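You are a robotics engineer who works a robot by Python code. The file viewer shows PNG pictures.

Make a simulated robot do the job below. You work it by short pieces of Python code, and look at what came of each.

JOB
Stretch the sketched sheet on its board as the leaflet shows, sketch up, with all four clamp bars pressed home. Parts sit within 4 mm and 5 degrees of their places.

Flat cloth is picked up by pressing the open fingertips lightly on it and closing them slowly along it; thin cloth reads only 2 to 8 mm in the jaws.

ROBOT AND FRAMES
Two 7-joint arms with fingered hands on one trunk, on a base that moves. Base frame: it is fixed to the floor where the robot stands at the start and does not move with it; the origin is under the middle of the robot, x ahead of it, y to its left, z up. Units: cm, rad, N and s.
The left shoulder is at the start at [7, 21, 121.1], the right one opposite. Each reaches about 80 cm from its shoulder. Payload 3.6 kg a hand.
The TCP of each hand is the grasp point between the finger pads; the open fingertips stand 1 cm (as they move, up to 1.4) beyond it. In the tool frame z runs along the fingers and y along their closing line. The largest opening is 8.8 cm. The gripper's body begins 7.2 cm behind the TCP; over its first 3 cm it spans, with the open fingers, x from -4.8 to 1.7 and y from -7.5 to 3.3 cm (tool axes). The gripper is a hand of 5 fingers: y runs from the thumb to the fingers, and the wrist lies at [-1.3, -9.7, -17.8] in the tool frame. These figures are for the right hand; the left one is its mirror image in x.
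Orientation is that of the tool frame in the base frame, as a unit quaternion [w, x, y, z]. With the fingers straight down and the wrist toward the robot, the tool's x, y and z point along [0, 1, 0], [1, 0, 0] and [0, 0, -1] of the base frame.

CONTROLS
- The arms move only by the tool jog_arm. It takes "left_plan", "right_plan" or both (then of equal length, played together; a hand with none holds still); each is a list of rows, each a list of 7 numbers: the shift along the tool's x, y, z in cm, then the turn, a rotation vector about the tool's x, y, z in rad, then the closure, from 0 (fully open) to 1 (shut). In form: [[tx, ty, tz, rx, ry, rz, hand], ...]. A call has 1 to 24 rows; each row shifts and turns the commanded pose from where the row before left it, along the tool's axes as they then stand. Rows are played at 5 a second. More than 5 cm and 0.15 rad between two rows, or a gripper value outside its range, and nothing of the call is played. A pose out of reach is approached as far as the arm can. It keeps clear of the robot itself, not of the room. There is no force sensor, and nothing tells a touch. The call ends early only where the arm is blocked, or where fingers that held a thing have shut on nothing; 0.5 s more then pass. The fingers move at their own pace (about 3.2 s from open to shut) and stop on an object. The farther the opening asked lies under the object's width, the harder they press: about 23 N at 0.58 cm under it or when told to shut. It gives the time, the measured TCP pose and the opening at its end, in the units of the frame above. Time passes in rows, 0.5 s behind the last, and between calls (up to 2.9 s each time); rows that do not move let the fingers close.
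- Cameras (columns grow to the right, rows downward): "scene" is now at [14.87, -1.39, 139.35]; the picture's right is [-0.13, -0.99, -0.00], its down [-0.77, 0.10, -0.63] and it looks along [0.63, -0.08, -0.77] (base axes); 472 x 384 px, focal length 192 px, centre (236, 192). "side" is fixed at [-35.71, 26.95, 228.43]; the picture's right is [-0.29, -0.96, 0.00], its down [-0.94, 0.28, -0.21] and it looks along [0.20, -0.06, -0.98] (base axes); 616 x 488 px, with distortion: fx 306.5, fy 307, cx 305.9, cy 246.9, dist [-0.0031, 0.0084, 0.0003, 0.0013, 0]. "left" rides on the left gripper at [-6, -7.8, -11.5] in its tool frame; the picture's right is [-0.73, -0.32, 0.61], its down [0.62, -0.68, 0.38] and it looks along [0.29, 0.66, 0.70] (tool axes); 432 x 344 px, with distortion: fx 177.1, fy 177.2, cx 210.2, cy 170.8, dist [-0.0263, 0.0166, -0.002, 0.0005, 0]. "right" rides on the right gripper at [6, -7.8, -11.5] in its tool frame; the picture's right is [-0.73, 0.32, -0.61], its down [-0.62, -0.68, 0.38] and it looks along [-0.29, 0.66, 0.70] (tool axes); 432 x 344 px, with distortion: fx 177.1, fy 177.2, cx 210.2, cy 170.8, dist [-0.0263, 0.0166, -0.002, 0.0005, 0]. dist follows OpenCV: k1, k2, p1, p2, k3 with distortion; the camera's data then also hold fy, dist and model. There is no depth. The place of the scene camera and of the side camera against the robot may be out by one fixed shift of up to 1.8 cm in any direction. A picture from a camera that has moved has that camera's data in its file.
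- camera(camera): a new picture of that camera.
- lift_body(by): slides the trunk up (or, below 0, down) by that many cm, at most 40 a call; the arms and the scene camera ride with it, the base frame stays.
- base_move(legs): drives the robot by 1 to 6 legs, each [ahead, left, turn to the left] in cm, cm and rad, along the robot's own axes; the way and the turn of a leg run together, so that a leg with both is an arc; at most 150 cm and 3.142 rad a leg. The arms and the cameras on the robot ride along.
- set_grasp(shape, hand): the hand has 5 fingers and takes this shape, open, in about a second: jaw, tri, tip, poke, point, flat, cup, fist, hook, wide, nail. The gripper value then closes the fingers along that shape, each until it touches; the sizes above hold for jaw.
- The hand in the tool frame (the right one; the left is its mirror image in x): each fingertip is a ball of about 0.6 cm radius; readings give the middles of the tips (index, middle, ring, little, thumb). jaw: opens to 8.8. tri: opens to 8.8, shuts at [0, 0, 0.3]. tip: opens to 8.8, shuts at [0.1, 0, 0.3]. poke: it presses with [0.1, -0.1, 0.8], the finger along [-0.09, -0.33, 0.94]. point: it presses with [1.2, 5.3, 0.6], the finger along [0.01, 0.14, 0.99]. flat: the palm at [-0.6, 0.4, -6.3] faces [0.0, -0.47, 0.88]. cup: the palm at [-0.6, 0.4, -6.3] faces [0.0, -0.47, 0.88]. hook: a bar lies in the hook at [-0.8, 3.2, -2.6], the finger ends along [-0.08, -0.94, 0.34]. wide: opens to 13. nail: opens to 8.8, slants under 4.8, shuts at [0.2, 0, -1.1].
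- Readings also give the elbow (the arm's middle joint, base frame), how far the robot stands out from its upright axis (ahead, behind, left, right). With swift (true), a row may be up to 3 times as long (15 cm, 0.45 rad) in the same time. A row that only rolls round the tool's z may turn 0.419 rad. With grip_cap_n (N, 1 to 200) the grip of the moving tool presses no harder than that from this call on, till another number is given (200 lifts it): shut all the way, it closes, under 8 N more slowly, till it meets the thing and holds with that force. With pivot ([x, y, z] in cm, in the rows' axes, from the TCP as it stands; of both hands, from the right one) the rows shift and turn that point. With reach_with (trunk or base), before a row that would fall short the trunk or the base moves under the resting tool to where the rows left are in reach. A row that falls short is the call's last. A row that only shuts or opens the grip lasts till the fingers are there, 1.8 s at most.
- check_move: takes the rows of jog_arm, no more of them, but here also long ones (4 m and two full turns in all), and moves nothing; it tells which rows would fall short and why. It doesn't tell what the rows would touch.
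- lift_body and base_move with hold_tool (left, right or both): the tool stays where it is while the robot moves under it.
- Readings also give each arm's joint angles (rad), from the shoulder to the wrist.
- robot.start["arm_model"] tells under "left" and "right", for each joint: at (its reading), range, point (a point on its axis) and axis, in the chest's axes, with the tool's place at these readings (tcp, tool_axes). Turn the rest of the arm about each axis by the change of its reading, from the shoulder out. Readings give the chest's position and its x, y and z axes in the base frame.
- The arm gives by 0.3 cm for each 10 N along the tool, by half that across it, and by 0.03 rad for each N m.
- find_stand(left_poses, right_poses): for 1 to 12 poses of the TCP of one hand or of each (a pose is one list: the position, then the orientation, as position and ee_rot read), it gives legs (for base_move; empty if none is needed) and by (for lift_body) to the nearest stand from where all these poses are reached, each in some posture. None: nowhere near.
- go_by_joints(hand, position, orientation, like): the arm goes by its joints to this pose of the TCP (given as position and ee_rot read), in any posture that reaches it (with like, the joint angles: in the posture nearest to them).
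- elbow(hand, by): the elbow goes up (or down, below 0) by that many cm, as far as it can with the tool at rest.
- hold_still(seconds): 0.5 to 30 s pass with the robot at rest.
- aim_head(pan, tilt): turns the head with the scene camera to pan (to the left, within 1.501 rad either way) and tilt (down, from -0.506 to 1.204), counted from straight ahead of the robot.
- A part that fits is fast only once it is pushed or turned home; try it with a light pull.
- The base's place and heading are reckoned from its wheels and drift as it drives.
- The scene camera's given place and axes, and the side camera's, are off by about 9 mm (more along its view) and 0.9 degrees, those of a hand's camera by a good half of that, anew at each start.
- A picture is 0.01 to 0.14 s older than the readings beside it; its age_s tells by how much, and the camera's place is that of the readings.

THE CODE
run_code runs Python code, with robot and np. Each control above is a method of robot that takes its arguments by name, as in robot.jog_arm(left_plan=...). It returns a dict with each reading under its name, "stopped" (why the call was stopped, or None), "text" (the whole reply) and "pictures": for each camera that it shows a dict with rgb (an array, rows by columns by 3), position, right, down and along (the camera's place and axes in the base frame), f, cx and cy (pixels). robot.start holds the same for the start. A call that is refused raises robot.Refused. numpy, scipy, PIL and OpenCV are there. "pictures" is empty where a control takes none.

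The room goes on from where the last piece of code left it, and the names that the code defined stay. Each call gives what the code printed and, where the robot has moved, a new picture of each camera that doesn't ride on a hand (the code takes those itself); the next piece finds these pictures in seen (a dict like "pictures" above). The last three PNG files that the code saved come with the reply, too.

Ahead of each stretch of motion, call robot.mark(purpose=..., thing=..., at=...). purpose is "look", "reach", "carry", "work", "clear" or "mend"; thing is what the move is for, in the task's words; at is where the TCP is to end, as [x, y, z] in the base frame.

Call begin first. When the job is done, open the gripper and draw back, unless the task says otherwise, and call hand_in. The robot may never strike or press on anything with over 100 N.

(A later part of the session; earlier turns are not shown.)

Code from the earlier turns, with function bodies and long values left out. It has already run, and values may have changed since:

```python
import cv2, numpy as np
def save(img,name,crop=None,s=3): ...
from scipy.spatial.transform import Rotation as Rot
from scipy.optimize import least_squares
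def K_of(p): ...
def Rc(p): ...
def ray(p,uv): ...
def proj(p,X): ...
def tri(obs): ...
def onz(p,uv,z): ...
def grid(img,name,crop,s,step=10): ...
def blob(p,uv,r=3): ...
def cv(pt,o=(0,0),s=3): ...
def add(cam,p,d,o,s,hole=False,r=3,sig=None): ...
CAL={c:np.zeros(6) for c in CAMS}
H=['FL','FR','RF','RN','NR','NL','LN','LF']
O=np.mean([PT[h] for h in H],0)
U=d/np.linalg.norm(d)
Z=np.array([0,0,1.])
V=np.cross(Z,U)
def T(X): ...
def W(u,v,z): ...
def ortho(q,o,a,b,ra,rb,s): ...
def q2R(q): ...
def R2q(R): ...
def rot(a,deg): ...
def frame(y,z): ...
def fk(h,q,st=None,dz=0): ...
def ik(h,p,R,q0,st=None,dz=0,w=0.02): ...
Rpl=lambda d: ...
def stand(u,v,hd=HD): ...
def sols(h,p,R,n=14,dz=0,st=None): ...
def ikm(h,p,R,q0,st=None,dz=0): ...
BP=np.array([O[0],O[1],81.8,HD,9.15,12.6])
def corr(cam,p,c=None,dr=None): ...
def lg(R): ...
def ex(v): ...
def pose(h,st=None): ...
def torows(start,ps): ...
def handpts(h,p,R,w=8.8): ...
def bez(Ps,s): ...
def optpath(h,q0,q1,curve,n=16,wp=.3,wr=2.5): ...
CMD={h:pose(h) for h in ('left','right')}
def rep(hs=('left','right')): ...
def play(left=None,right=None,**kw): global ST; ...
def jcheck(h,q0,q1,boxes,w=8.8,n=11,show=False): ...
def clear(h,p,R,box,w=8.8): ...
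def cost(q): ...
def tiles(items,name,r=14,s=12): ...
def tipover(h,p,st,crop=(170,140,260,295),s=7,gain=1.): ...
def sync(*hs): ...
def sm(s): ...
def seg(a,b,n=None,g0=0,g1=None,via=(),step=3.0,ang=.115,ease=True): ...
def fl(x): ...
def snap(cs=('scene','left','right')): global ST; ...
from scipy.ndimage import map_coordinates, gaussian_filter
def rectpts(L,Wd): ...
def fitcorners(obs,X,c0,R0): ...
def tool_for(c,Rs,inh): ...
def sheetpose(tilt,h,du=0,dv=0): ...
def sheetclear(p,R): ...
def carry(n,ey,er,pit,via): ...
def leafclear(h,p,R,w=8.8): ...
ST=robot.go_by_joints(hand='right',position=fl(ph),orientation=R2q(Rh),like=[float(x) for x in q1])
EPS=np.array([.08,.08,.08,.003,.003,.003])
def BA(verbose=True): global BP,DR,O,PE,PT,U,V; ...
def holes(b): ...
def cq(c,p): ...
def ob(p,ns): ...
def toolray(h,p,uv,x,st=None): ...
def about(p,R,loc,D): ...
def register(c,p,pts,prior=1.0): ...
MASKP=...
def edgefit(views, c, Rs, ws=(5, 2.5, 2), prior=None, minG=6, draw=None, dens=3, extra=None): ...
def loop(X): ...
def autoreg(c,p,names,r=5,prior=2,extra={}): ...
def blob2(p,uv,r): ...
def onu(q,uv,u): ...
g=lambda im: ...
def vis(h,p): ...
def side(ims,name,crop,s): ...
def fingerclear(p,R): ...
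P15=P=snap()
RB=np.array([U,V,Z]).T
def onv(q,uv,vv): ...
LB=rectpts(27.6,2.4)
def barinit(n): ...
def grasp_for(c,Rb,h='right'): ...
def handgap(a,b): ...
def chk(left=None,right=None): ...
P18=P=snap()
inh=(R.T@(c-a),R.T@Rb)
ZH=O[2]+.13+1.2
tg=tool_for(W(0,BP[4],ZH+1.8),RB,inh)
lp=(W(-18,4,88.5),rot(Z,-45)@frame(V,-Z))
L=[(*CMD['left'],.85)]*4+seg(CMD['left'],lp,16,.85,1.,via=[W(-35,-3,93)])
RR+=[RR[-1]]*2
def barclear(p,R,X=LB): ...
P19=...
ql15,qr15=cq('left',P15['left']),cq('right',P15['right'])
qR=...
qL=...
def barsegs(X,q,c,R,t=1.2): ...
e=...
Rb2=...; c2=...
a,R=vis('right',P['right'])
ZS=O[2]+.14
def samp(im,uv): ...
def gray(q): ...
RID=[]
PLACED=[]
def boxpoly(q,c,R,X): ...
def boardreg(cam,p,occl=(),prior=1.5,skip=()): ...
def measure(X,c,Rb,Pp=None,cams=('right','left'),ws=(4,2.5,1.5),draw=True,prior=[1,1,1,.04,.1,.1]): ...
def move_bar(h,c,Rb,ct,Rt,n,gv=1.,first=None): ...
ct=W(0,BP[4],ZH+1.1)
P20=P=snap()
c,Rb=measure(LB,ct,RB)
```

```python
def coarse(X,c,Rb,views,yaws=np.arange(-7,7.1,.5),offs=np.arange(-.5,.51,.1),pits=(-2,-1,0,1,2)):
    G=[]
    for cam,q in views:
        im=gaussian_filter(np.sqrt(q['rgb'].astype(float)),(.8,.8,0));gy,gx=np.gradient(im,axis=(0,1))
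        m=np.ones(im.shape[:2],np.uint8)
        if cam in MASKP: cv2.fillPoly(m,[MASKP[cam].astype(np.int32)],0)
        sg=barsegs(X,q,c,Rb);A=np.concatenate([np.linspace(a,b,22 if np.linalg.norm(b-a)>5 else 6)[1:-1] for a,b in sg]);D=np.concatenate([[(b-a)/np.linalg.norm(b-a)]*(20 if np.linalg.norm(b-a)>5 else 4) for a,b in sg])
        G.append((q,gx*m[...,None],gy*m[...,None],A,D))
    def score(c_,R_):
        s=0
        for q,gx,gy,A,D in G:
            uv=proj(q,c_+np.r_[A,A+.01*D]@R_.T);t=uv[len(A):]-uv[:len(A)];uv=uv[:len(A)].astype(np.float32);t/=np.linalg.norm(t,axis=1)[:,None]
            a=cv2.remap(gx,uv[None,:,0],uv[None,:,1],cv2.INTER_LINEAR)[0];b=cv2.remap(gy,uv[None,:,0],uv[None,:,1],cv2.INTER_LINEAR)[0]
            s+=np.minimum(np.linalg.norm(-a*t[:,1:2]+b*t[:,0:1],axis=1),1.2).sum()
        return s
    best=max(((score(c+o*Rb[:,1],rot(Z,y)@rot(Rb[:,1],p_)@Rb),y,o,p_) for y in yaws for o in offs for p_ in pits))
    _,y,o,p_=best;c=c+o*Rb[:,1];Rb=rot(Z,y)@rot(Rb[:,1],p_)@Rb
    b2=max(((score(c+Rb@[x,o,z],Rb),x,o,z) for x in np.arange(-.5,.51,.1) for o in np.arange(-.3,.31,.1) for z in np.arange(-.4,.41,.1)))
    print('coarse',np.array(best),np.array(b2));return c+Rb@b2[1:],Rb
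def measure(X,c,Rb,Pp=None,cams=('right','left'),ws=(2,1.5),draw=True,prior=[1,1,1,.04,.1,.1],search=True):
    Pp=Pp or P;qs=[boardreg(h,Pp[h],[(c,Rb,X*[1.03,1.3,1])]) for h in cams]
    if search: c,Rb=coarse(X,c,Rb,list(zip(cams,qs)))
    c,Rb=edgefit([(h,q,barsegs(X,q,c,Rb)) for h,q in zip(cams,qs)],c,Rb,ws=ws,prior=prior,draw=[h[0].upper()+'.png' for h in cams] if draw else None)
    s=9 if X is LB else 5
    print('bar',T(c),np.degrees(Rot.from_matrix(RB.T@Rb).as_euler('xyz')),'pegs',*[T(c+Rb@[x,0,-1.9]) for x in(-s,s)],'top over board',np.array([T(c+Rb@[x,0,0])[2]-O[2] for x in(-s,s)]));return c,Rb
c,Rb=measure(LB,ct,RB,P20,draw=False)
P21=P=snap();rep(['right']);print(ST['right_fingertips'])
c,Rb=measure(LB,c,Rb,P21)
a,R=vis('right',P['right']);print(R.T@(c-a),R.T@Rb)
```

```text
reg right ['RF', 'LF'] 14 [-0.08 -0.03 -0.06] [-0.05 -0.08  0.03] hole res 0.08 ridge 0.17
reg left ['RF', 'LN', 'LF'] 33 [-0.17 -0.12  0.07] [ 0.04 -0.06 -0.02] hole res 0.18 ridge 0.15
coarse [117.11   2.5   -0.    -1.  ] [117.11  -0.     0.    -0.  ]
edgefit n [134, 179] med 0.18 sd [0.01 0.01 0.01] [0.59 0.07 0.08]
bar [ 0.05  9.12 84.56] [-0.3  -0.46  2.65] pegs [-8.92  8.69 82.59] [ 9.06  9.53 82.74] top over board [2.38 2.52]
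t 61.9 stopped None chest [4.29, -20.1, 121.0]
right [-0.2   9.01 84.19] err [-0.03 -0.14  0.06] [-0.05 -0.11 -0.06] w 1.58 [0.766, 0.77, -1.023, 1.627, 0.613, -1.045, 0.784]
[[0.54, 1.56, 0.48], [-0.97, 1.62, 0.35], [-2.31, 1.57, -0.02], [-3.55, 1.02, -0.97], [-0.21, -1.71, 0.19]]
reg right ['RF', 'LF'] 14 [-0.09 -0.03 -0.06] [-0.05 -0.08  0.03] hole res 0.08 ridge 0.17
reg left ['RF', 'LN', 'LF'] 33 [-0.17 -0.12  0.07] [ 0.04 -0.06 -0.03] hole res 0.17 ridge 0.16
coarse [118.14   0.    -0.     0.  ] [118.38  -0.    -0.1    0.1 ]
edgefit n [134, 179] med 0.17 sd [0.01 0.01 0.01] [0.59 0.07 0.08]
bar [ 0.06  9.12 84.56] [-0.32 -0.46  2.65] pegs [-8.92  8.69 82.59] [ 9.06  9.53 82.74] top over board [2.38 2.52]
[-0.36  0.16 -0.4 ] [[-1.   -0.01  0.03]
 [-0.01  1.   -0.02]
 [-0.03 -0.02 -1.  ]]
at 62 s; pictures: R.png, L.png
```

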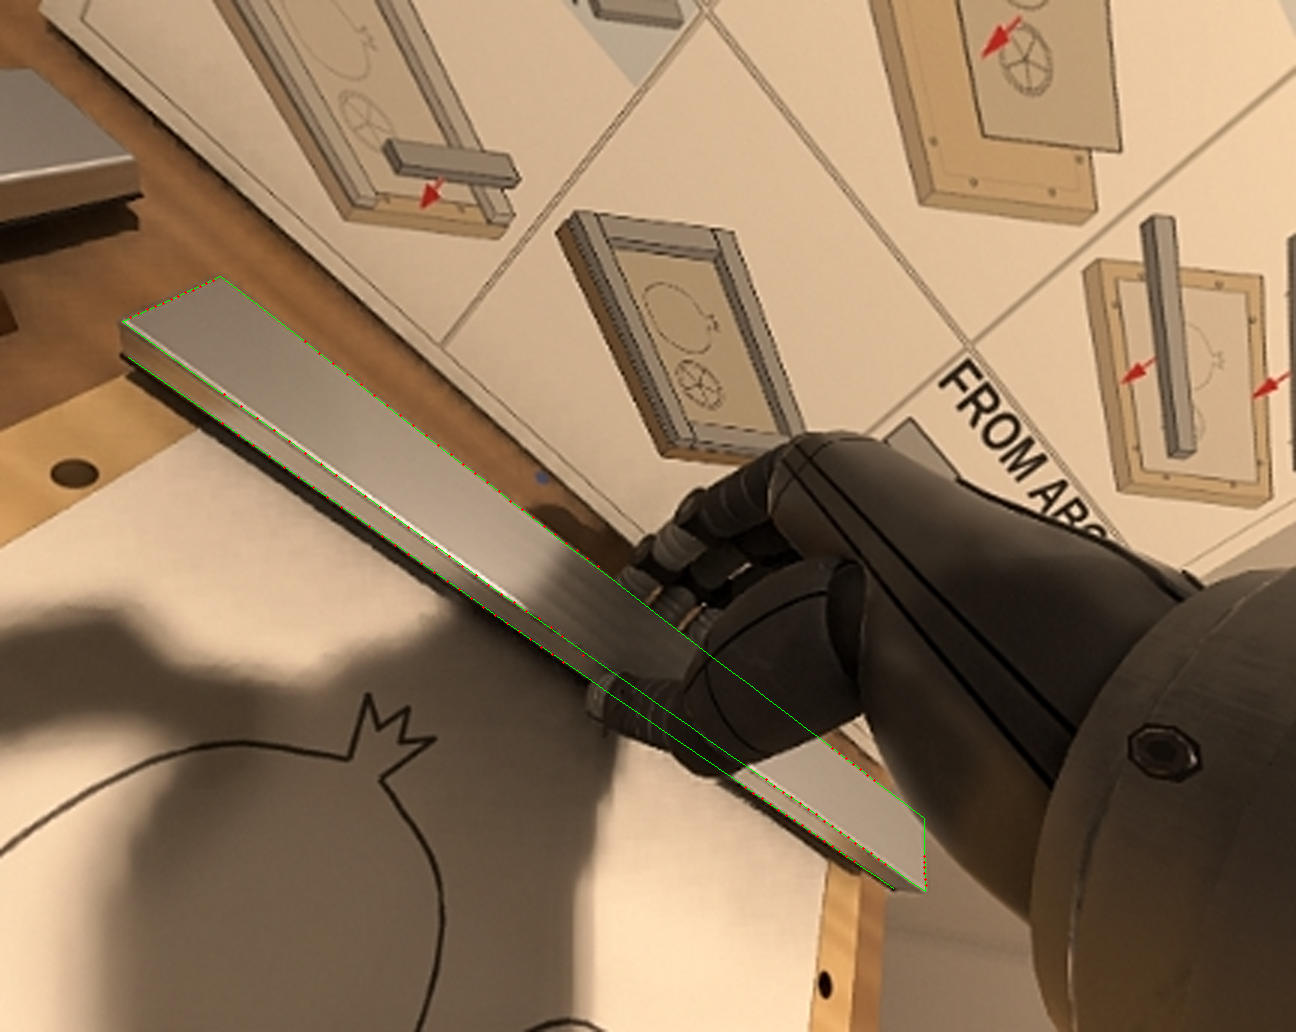

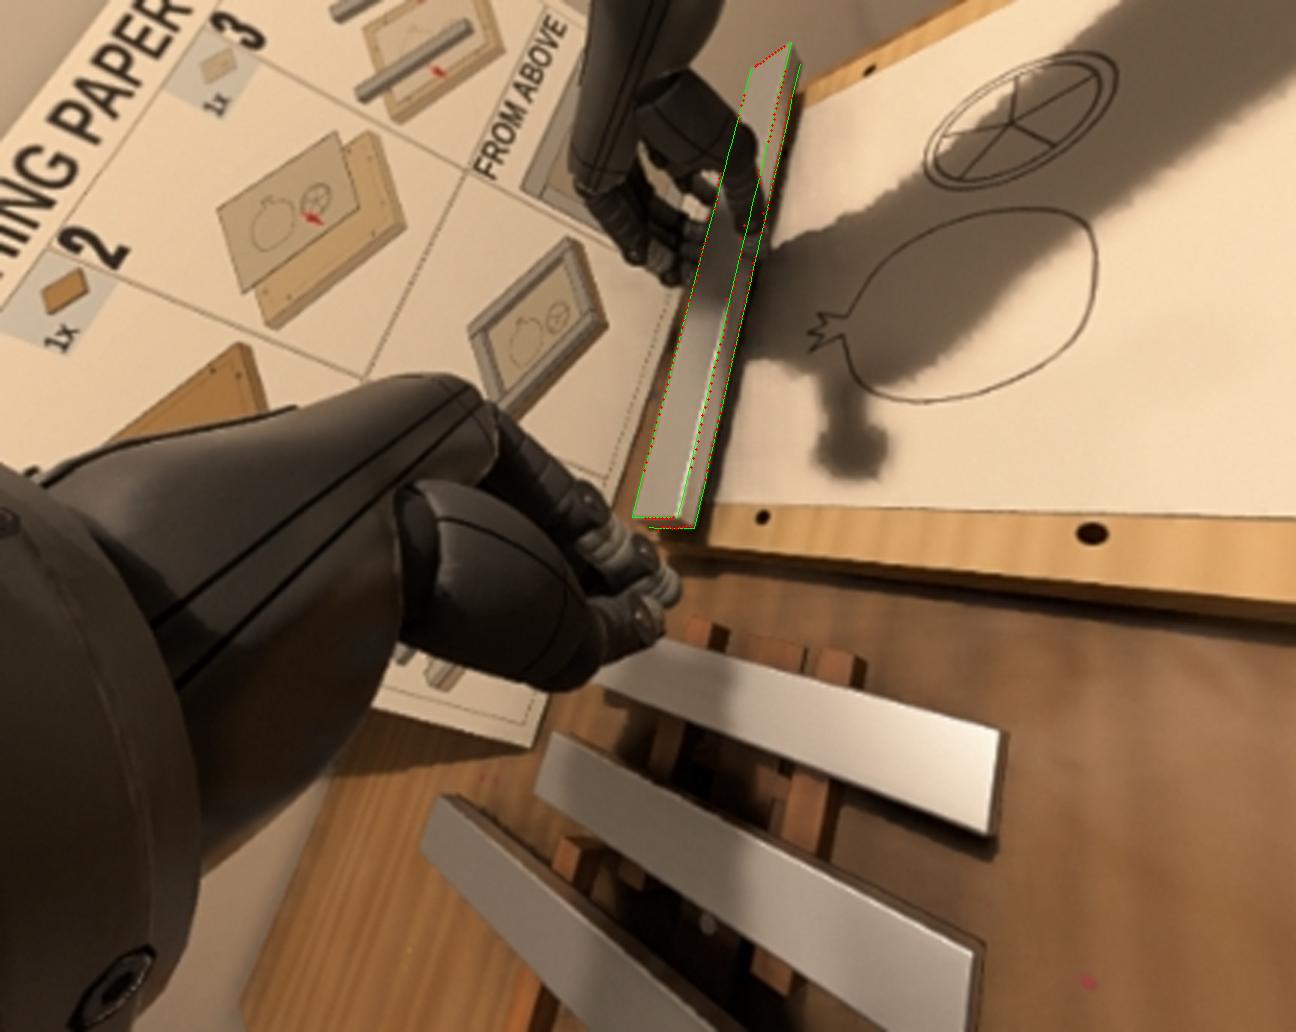

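```python
ST=robot.hold_still(seconds=1.0)
P22=P=snap();rep(['right']);print(ST['right_fingertips'])
c,Rb=measure(LB,c,Rb,draw=False)
a,R=vis('right',P['right']);print(R.T@(c-a),R.T@Rb)
side([g(p['right']['rgb']) for p in (P18,P19,P22)],'a.png',(175,150,275,270),5)
```

```text
t 62.9 stopped None chest [4.29, -20.1, 121.0]
right [-0.24  9.   84.16] err [-0.07 -0.15  0.03] [ 0.05 -0.18  0.03] w 1.58 [0.766, 0.768, -1.023, 1.627, 0.613, -1.045, 0.784]
[[0.54, 1.56, 0.48], [-0.97, 1.62, 0.35], [-2.31, 1.57, -0.02], [-3.55, 1.02, -0.97], [-0.1, -1.73, 0.18]]
reg right ['RF', 'LF'] 14 [-0.1  -0.03 -0.06] [-0.06 -0.06  0.03] hole res 0.07 ridge 0.16
reg left ['RF', 'LN', 'LF'] 33 [-0.17 -0.13  0.08] [ 0.04 -0.06 -0.03] hole res 0.17 ridge 0.16
coarse [115.27  -0.5   -0.     0.  ] [118.13  -0.1    0.    -0.1 ]
edgefit n [137, 175] med 0.16 sd [0.01 0.01 0.01] [0.58 0.06 0.08]
bar [-0.    9.11 84.54] [-0.39 -0.22  2.22] pegs [-8.99  8.75 82.6 ] [ 9.    9.44 82.67] top over board [2.39 2.46]
[-0.35  0.15 -0.41] [[-1.   -0.01  0.03]
 [-0.02  1.   -0.02]
 [-0.03 -0.02 -1.  ]]
at 63 s; pictures: scene, side, a.png
```

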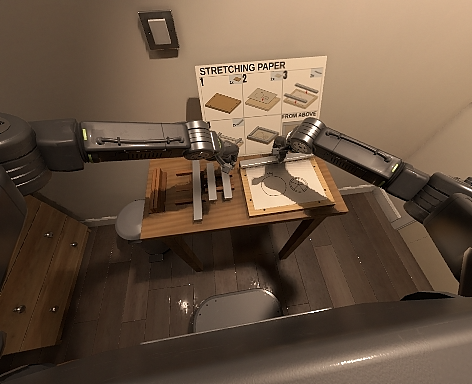

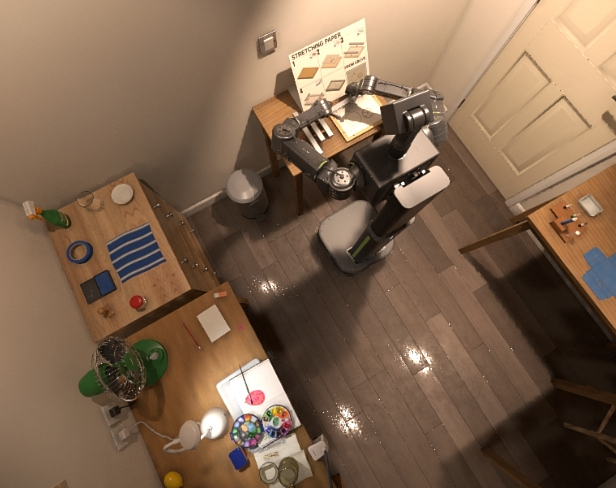

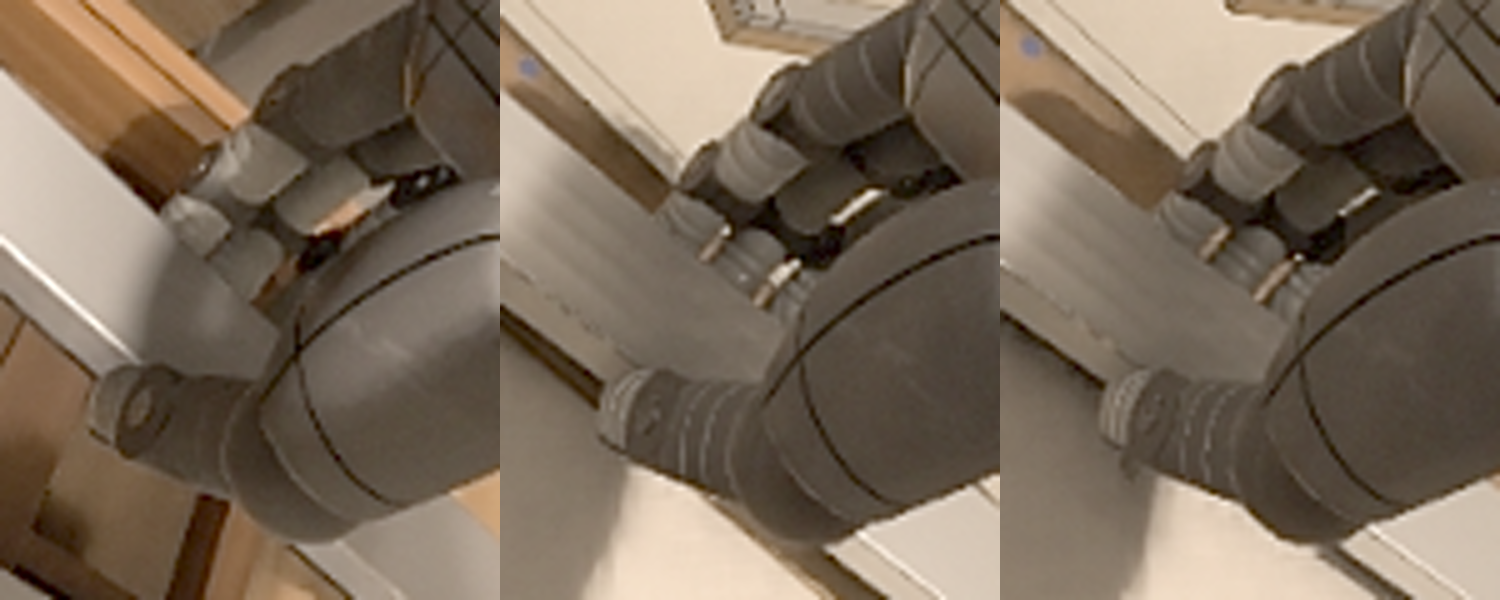

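```python
sync('right');ct=W(0,BP[4],O[2]+2.65)
play(right=move_bar('right',c,Rb,ct,rot(Z,.2)@RB,4))
P23=P=snap();print(ST['right_fingertips']);c,Rb=measure(LB,ct,RB,draw=False)
a,R=vis('right',P['right']);print(R.T@(c-a),np.degrees(lg(np.diag([-1,1,-1])@R.T@Rb)))
```

```text
t 64.2 stopped None chest [4.3, -20.1, 121.0]
right [-0.05  9.03 84.46] err [0.2  0.02 0.07] [-0.21 -0.06 -0.21] w 1.57 [0.761, 0.77, -1.012, 1.642, 0.585, -1.068, 0.829]
[[0.54, 1.56, 0.48], [-1.02, 1.49, 0.29], [-2.33, 1.49, 0.03], [-3.55, 1.02, -0.97], [-0.05, -1.68, 0.21]]
reg right ['RF', 'LF'] 14 [ 0.07 -0.21 -0.04] [ 0.17 -0.02 -0.  ] hole res 0.08 ridge 0.23
reg left ['RF', 'LN', 'LF'] 32 [-0.17 -0.12  0.08] [ 0.05 -0.05 -0.02] hole res 0.16 ridge 0.17
coarse [110.67  -2.5   -0.    -2.  ] [113.31  -0.1    0.    -0.  ]
edgefit n [143, 158] med 0.16 sd [0.02 0.01 0.01] [0.58 0.1  0.09]
bar [ 0.1   9.08 84.9 ] [ 0.11 -0.95 -1.62] pegs [-8.86  9.34 82.85] [ 9.13  8.83 83.14] top over board [2.63 2.93]
[-0.26 -0.13 -0.28] [ 0.98 -2.28 -2.59]
at 64 s; pictures: scene, side
```

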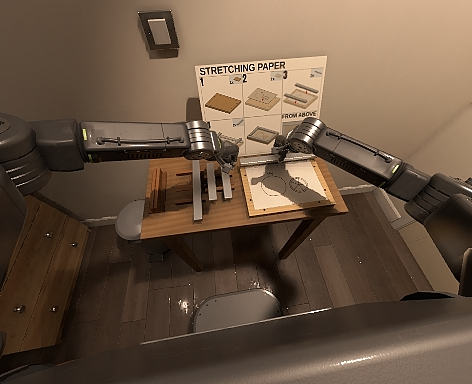

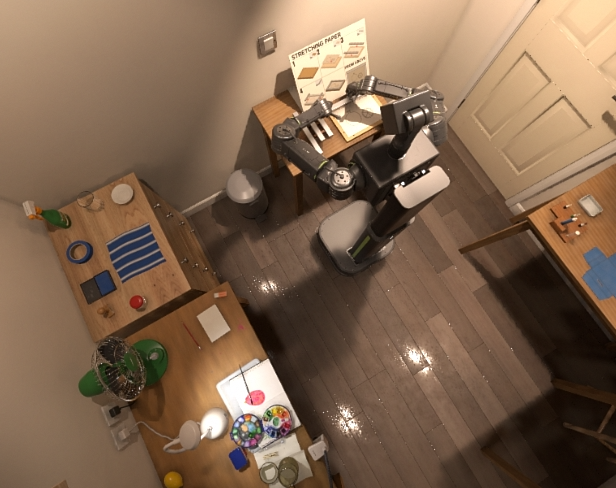

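```python
def inhand(h,c,Rb,Pp=None):
    a,R=vis(h,(Pp or P)[h]);M=R.T@Rb;print('in hand',R.T@(c-a),np.degrees(lg(np.diag(np.sign(np.diag(M)))@M)));return R.T@(c-a),M
for i in range(2):
    ST=robot.hold_still(seconds=.5);P=snap(('left','right'));print(ST['time_s'],ST['right_fingertips']);c,Rb=measure(LB,c,Rb,draw=False);inhand('right',c,Rb)
```

```text
64.7 [[0.54, 1.56, 0.48], [-1.02, 1.49, 0.29], [-2.33, 1.49, 0.03], [-3.55, 1.02, -0.97], [-0.05, -1.68, 0.21]]
reg right ['RF', 'LF'] 15 [ 0.06 -0.21 -0.03] [ 0.16 -0.01  0.01] hole res 0.08 ridge 0.2
reg left ['RF', 'LN', 'LF'] 33 [-0.17 -0.12  0.07] [ 0.05 -0.05 -0.02] hole res 0.16 ridge 0.16
coarse [115.26   0.    -0.1    0.  ] [115.26  -0.     0.    -0.  ]
edgefit n [142, 163] med 0.17 sd [0.02 0.01 0.01] [0.58 0.11 0.09]
bar [ 0.04  9.06 84.86] [ 0.1  -1.   -1.64] pegs [-8.93  9.32 82.8 ] [ 9.06  8.81 83.12] top over board [2.59 2.9 ]
in hand [-0.25 -0.13 -0.28] [ 0.95 -2.32 -2.6 ]
65.2 [[0.54, 1.56, 0.48], [-1.02, 1.49, 0.29], [-2.33, 1.49, 0.03], [-3.55, 1.02, -0.97], [-0.05, -1.68, 0.21]]
reg right ['RF', 'LF'] 14 [ 0.06 -0.22 -0.03] [ 0.15 -0.01  0.01] hole res 0.09 ridge 0.24
reg left ['RF', 'LN', 'LF'] 32 [-0.17 -0.13  0.08] [ 0.04 -0.05 -0.02] hole res 0.17 ridge 0.16
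coarse [114.96   0.    -0.     0.  ] [115.4   0.2   0.1  -0.2]
edgefit n [131, 163] med 0.22 sd [0.03 0.02 0.03] [0.64 0.12 0.1 ]
bar [ 0.13  9.12 84.75] [ 0.62 -1.22 -1.76] pegs [-8.82  9.42 82.66] [ 9.17  8.87 83.05] top over board [2.45 2.83]
in hand [-0.36 -0.07 -0.18] [ 1.47 -2.55 -2.71]
at 65 s; pictures: scene, side
```

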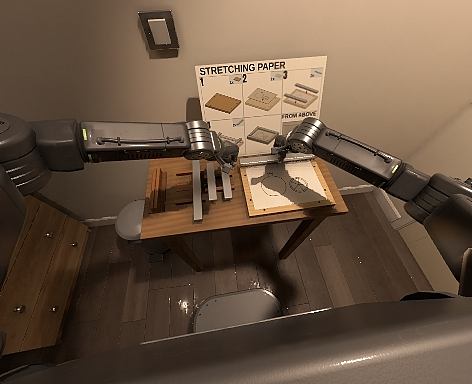

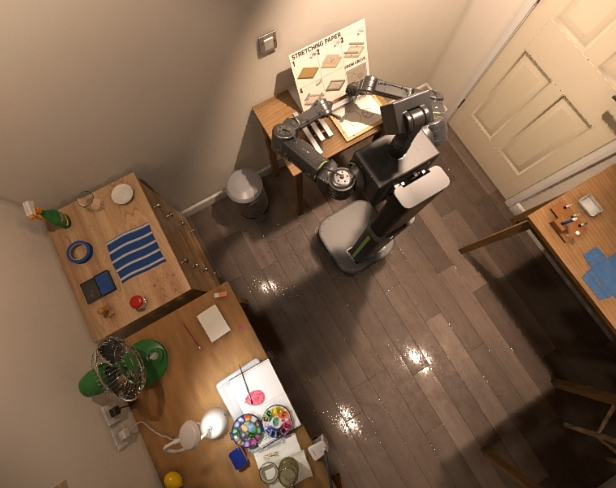

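```python
import io,contextlib
def quiet(f,*a,**k):
    b=io.StringIO()
    with contextlib.redirect_stdout(b): r=f(*a,**k)
    return r,b.getvalue()
import re
def measure(X,c,Rb,Pp=None,cams=('right','left'),ws=(2.2,1.6,1.5),draw=True,prior=[1,1,1,.04,.1,.1],search=True):
    Pp=Pp or P;qs=[boardreg(h,Pp[h],[(c,Rb,X*[1.03,1.3,1])]) for h in cams];starts=[(c,Rb)]
    if search:
        c1,R1=quiet(coarse,X,c,Rb,list(zip(cams,qs)))[0];starts+=[(c1,R1),(c1+.12*Z,R1),(c1-.12*Z,R1)]
    res=[]
    for c0,R0 in starts:
        try: (c1,R1),t=quiet(edgefit,[(h,q,barsegs(X,q,c0,R0)) for h,q in zip(cams,qs)],c0,R0,ws=ws,prior=prior)
        except Exception as ex_: continue
        n=sum(eval(re.search(r'n (\[.*?\])',t).group(1)));med=float(re.search(r'med ([\d.]+)',t).group(1));res.append((n/(med+.3),n,med,c1,R1))
    res.sort(key=lambda r:-r[0]);print('fits',[(r[1],r[2],fl(T(r[3]))) for r in res]);c,Rb=res[0][3:]
    if draw: quiet(edgefit,[(h,q,barsegs(X,q,c,Rb)) for h,q in zip(cams,qs)],c,Rb,ws=ws[-1:],prior=prior,draw=[h[0].upper()+'.png' for h in cams])
    s=9 if X is LB else 5
    print('bar',T(c),np.degrees(Rot.from_matrix(RB.T@Rb).as_euler('xyz')),'pegs',*[T(c+Rb@[x,0,-2.2]) for x in(-s,s)],'top over board',np.array([T(c+Rb@[x,0,0])[2]-O[2] for x in(-s,s)]));return c,Rb
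c,Rb=measure(LB,W(.04,9.06,84.86),rot(Z,-1.64)@rot(V,-1)@RB,draw=False)
sync('right');ct=W(0,BP[4],O[2]+2.72)
play(right=move_bar('right',c,Rb,ct,RB,3)+[])
P24=P=snap();print(ST['right_fingertips']);c,Rb=measure(LB,ct,RB);inhand('right',c,Rb)
```

```text
reg right ['RF', 'LF'] 14 [ 0.06 -0.22 -0.03] [ 0.15 -0.01  0.01] hole res 0.09 ridge 0.24
reg left ['RF', 'LN', 'LF'] 32 [-0.17 -0.13  0.08] [ 0.04 -0.05 -0.02] hole res 0.17 ridge 0.16
fits [(302, 0.17, [0.03, 9.07, 84.86]), (301, 0.17, [0.03, 9.06, 84.86]), (301, 0.17, [0.03, 9.07, 84.85]), (299, 0.17, [0.03, 9.07, 84.86])]
bar [ 0.03  9.07 84.86] [ 0.06 -1.   -1.64] pegs [-8.93  9.32 82.5 ] [ 9.06  8.81 82.81] top over board [2.58 2.9 ]
t 66.2 stopped None chest [4.29, -20.11, 121.0]
right [-0.21  8.96 84.42] err [-0.07 -0.09  0.01] [-0.06 -0.11 -0.09] w 1.58 [0.757, 0.777, -1.011, 1.635, 0.614, -1.035, 0.796]
[[0.44, 1.44, 0.4], [-1.02, 1.49, 0.29], [-2.35, 1.48, -0.09], [-3.55, 1.02, -0.97], [-0.05, -1.68, 0.21]]
reg right ['RF', 'LF'] 14 [-0.05 -0.08 -0.07] [ 0.08 -0.12 -0.06] hole res 0.07 ridge 0.17
reg left ['RF', 'LN', 'LF'] 33 [-0.17 -0.12  0.07] [ 0.05 -0.06 -0.02] hole res 0.16 ridge 0.17
fits [(302, 0.14, [0.06, 9.12, 84.79]), (302, 0.14, [0.06, 9.12, 84.79]), (302, 0.14, [0.06, 9.12, 84.79]), (301, 0.14, [0.06, 9.12, 84.79])]
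bar [ 0.06  9.12 84.79] [ 0.23 -0.67 -1.  ] pegs [-8.91  9.29 82.48] [ 9.08  8.97 82.69] top over board [2.57 2.78]
in hand [-0.4   0.14 -0.35] [ 1.2  -2.91 -3.57]
at 66 s; pictures: scene, side, R.png, L.png
```

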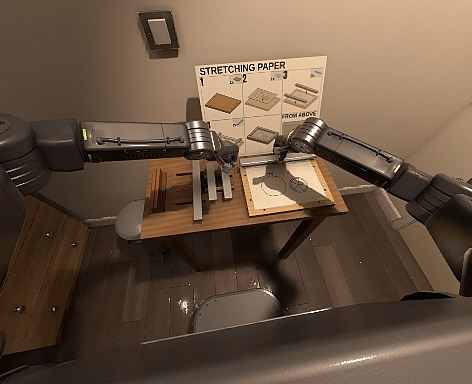

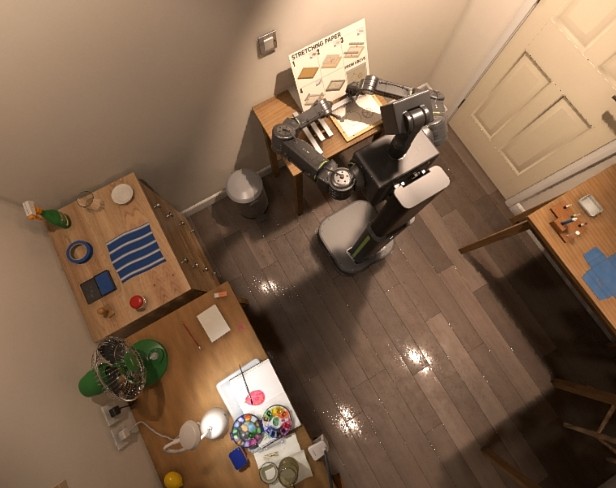

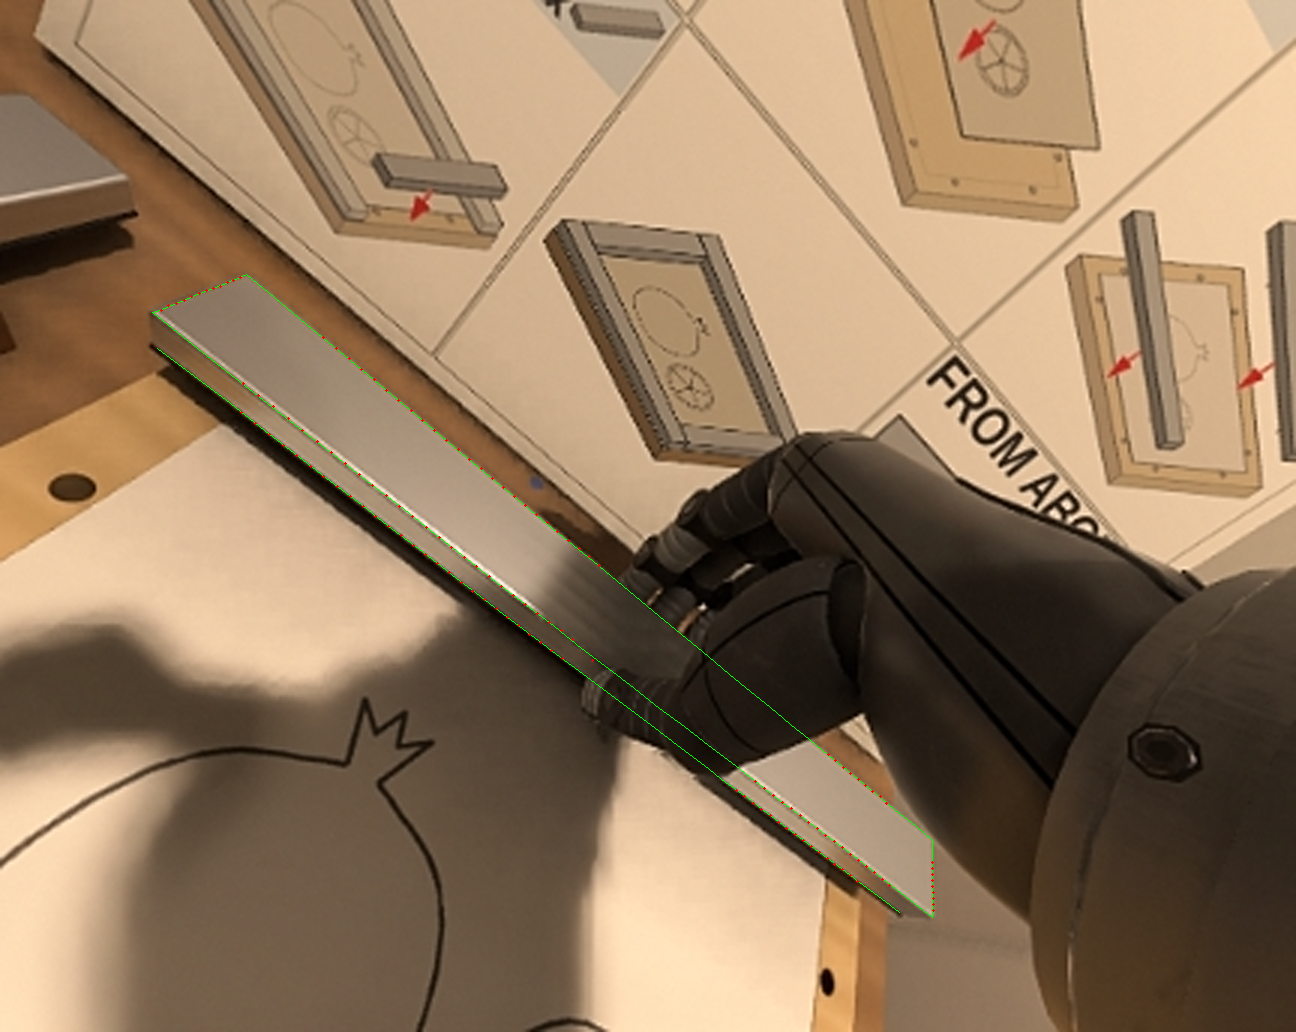

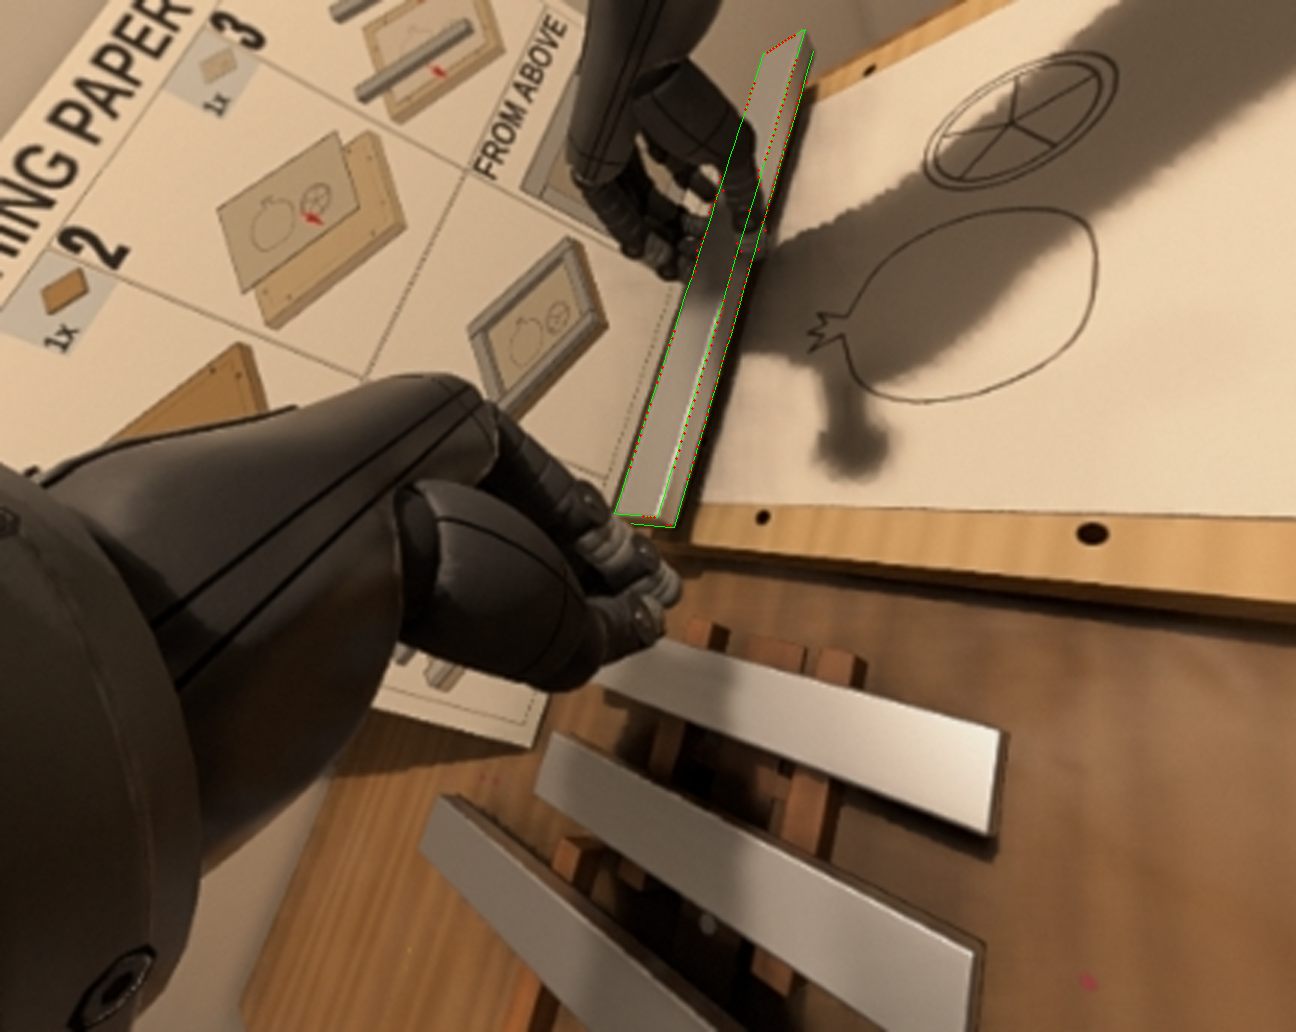

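```python
sync('right');a,R=CMD['right'];R1=rot(Z,.9)@R;a1=a-.07*U-.02*V
play(right=[(a1,R1,1.),(a1-.1*Z,R1,1.),(a1-.3*Z,R1,1.),(a1-.5*Z,R1,1.),(a1-.7*Z,R1,1.)])
P25=P=snap();print(ST['right_fingertips']);c,Rb=measure(LB,W(0,BP[4],O[2]+2.0),RB);inhand('right',c,Rb)
```

```text
t 67.7 stopped None chest [4.29, -20.1, 121.0]
right [-0.22  9.06 83.74] err [0.07 0.12 0.02] [0.08 0.07 0.25] w 1.59 [0.75, 0.771, -1.016, 1.618, 0.62, -1.009, 0.773]
[[0.52, 1.49, 0.35], [-1.05, 1.48, 0.28], [-2.35, 1.48, -0.09], [-3.55, 1.02, -0.97], [-0.05, -1.68, 0.21]]
reg right ['RF', 'LF'] 13 [ 0.04 -0.07  0.13] [0.08 0.07 0.02] hole res 0.06 ridge 0.14
reg left ['RF', 'LN', 'LF'] 32 [-0.18 -0.12  0.08] [ 0.04 -0.06 -0.02] hole res 0.17 ridge 0.16
fits [(321, 0.15, [-0.02, 9.12, 84.09]), (321, 0.15, [-0.02, 9.12, 84.09]), (321, 0.15, [-0.02, 9.12, 84.09]), (321, 0.15, [-0.02, 9.12, 84.09])]
bar [-0.02  9.12 84.09] [ 0.29 -0.66 -0.07] pegs [-8.99  9.14 81.79] [ 9.01  9.12 81.99] top over board [1.87 2.08]
in hand [-0.16 -0.13 -0.39] [ 1.18 -2.92 -3.64]
at 68 s; pictures: scene, side, R.png, L.png
```

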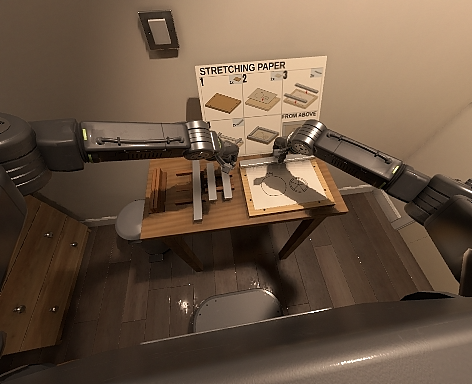

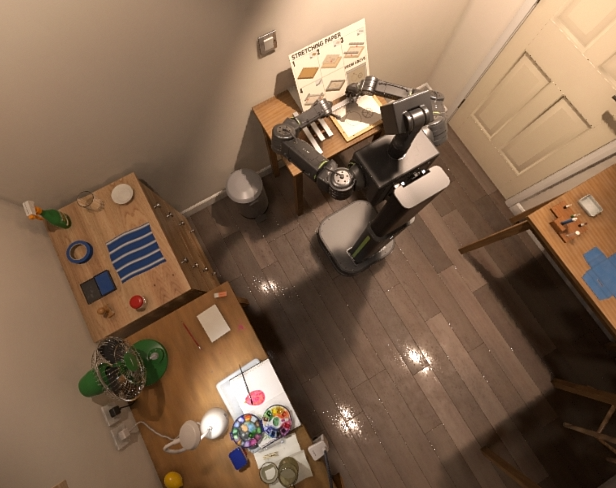

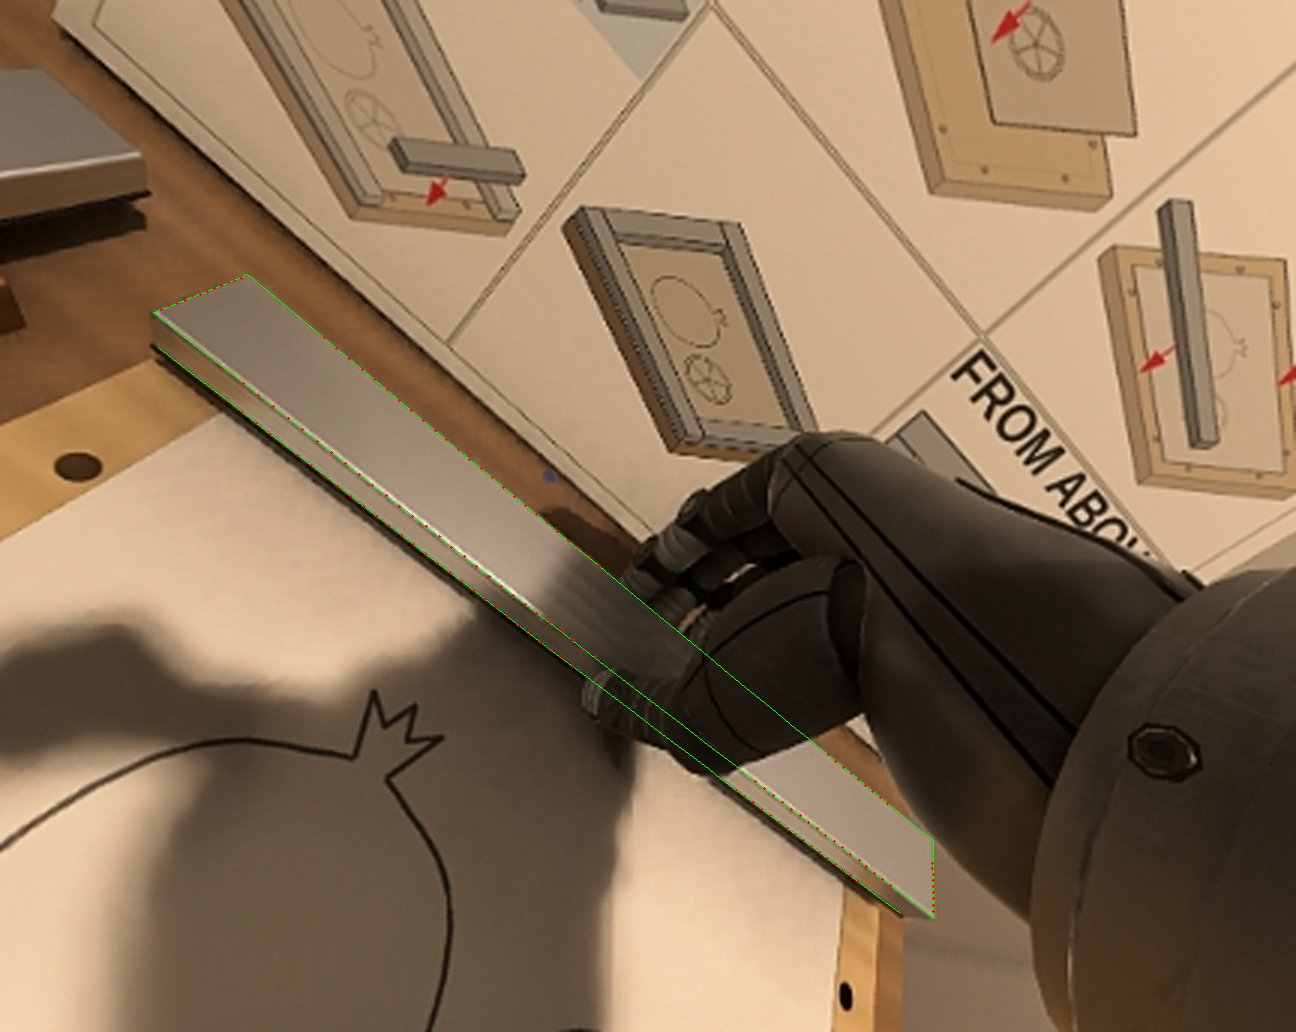

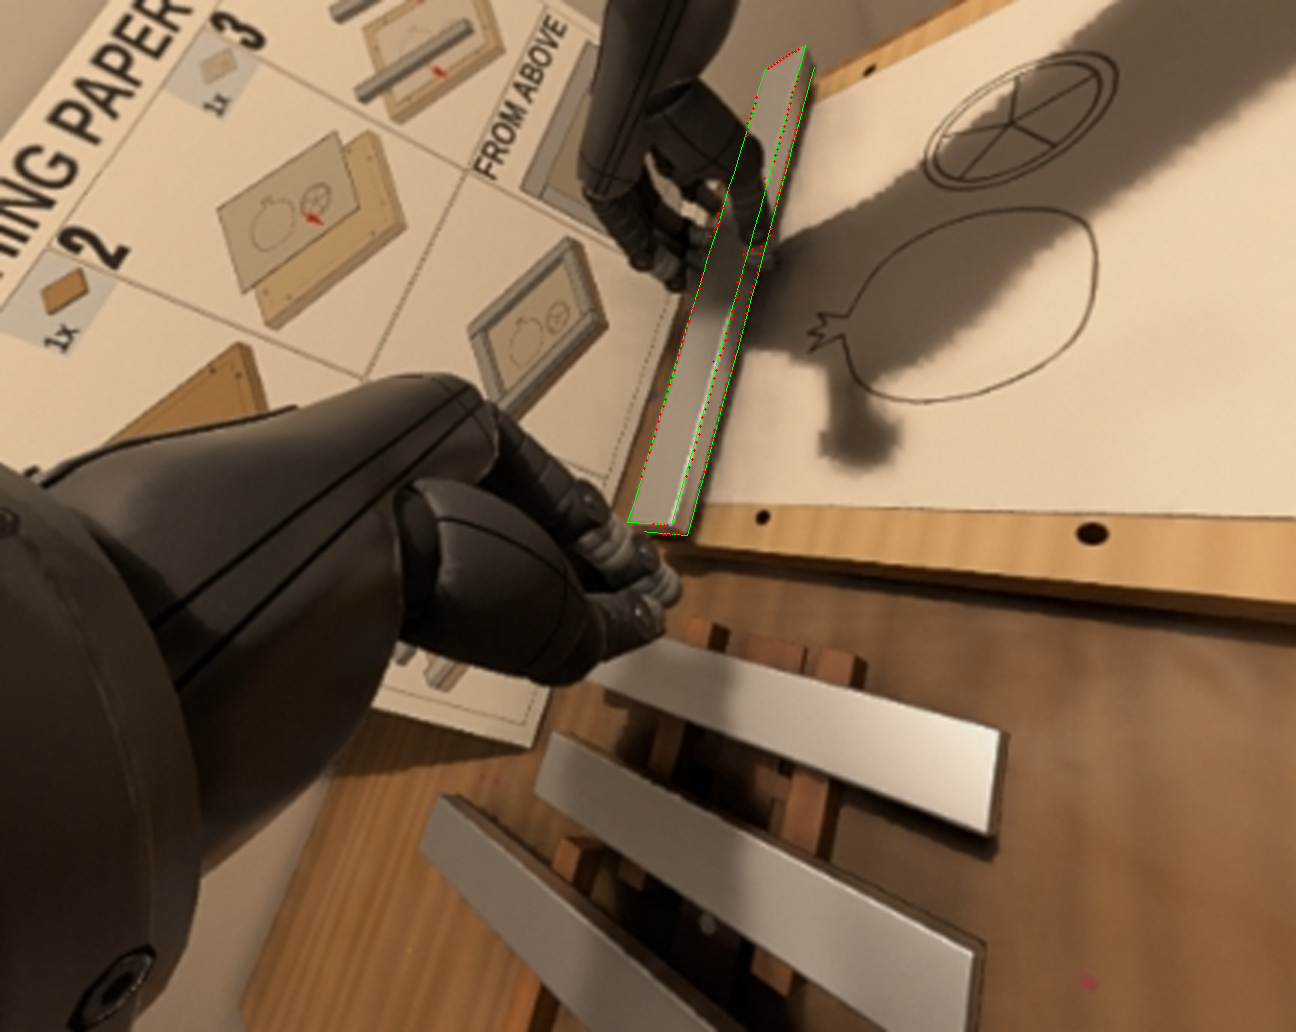

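```python
a,R=CMD['right'];R1=rot(V,.6)@R
robot.mark(purpose='work',thing='first long clamp bar (press home)',at=fl(a-.65*Z))
play(right=[(a-z*Z,R1,1.) for z in (.2,.4,.6,.8,1.0,1.15)])
P26=P=snap();print(ST['right_fingertips']);c,Rb=measure(LB,W(0,BP[4],O[2]+1.5),RB);inhand('right',c,Rb)
```

```text
t 69.2 stopped None chest [4.07, -20.01, 121.08]
right [-0.21  9.16 82.98] err [0.07 0.22 0.41] [ 0.06 -0.48 -0.09] w 1.62 [0.738, 0.764, -1.012, 1.597, 0.611, -0.983, 0.775]
[[0.57, 1.54, 0.43], [-0.93, 1.54, 0.26], [-2.38, 1.42, -0.14], [-3.55, 1.02, -0.97], [0.02, -1.8, 0.22]]
reg right ['RF', 'LF'] 11 [-0.08 -0.06  0.11] [ 0.14 -0.12 -0.03] hole res 0.1 ridge 0.19
reg left ['RF', 'LN', 'LF'] 33 [-0.05 -0.07  0.12] [-0.04  0.06 -0.02] hole res 0.19 ridge 0.19
fits [(311, 0.33, [-0.02, 9.06, 83.52]), (319, 0.38, [-0.02, 9.06, 83.52]), (319, 0.38, [-0.02, 9.06, 83.52]), (319, 0.38, [-0.02, 9.06, 83.52])]
bar [-0.02  9.06 83.52] [ 1.01 -0.06  0.14] pegs [-9.02  9.08 81.31] [ 8.98  9.13 81.33] top over board [1.4  1.42]
in hand [-0.27 -0.22 -0.66] [ 1.45 -2.87 -3.23]
at 69 s; pictures: scene, side, R.png, L.png
```

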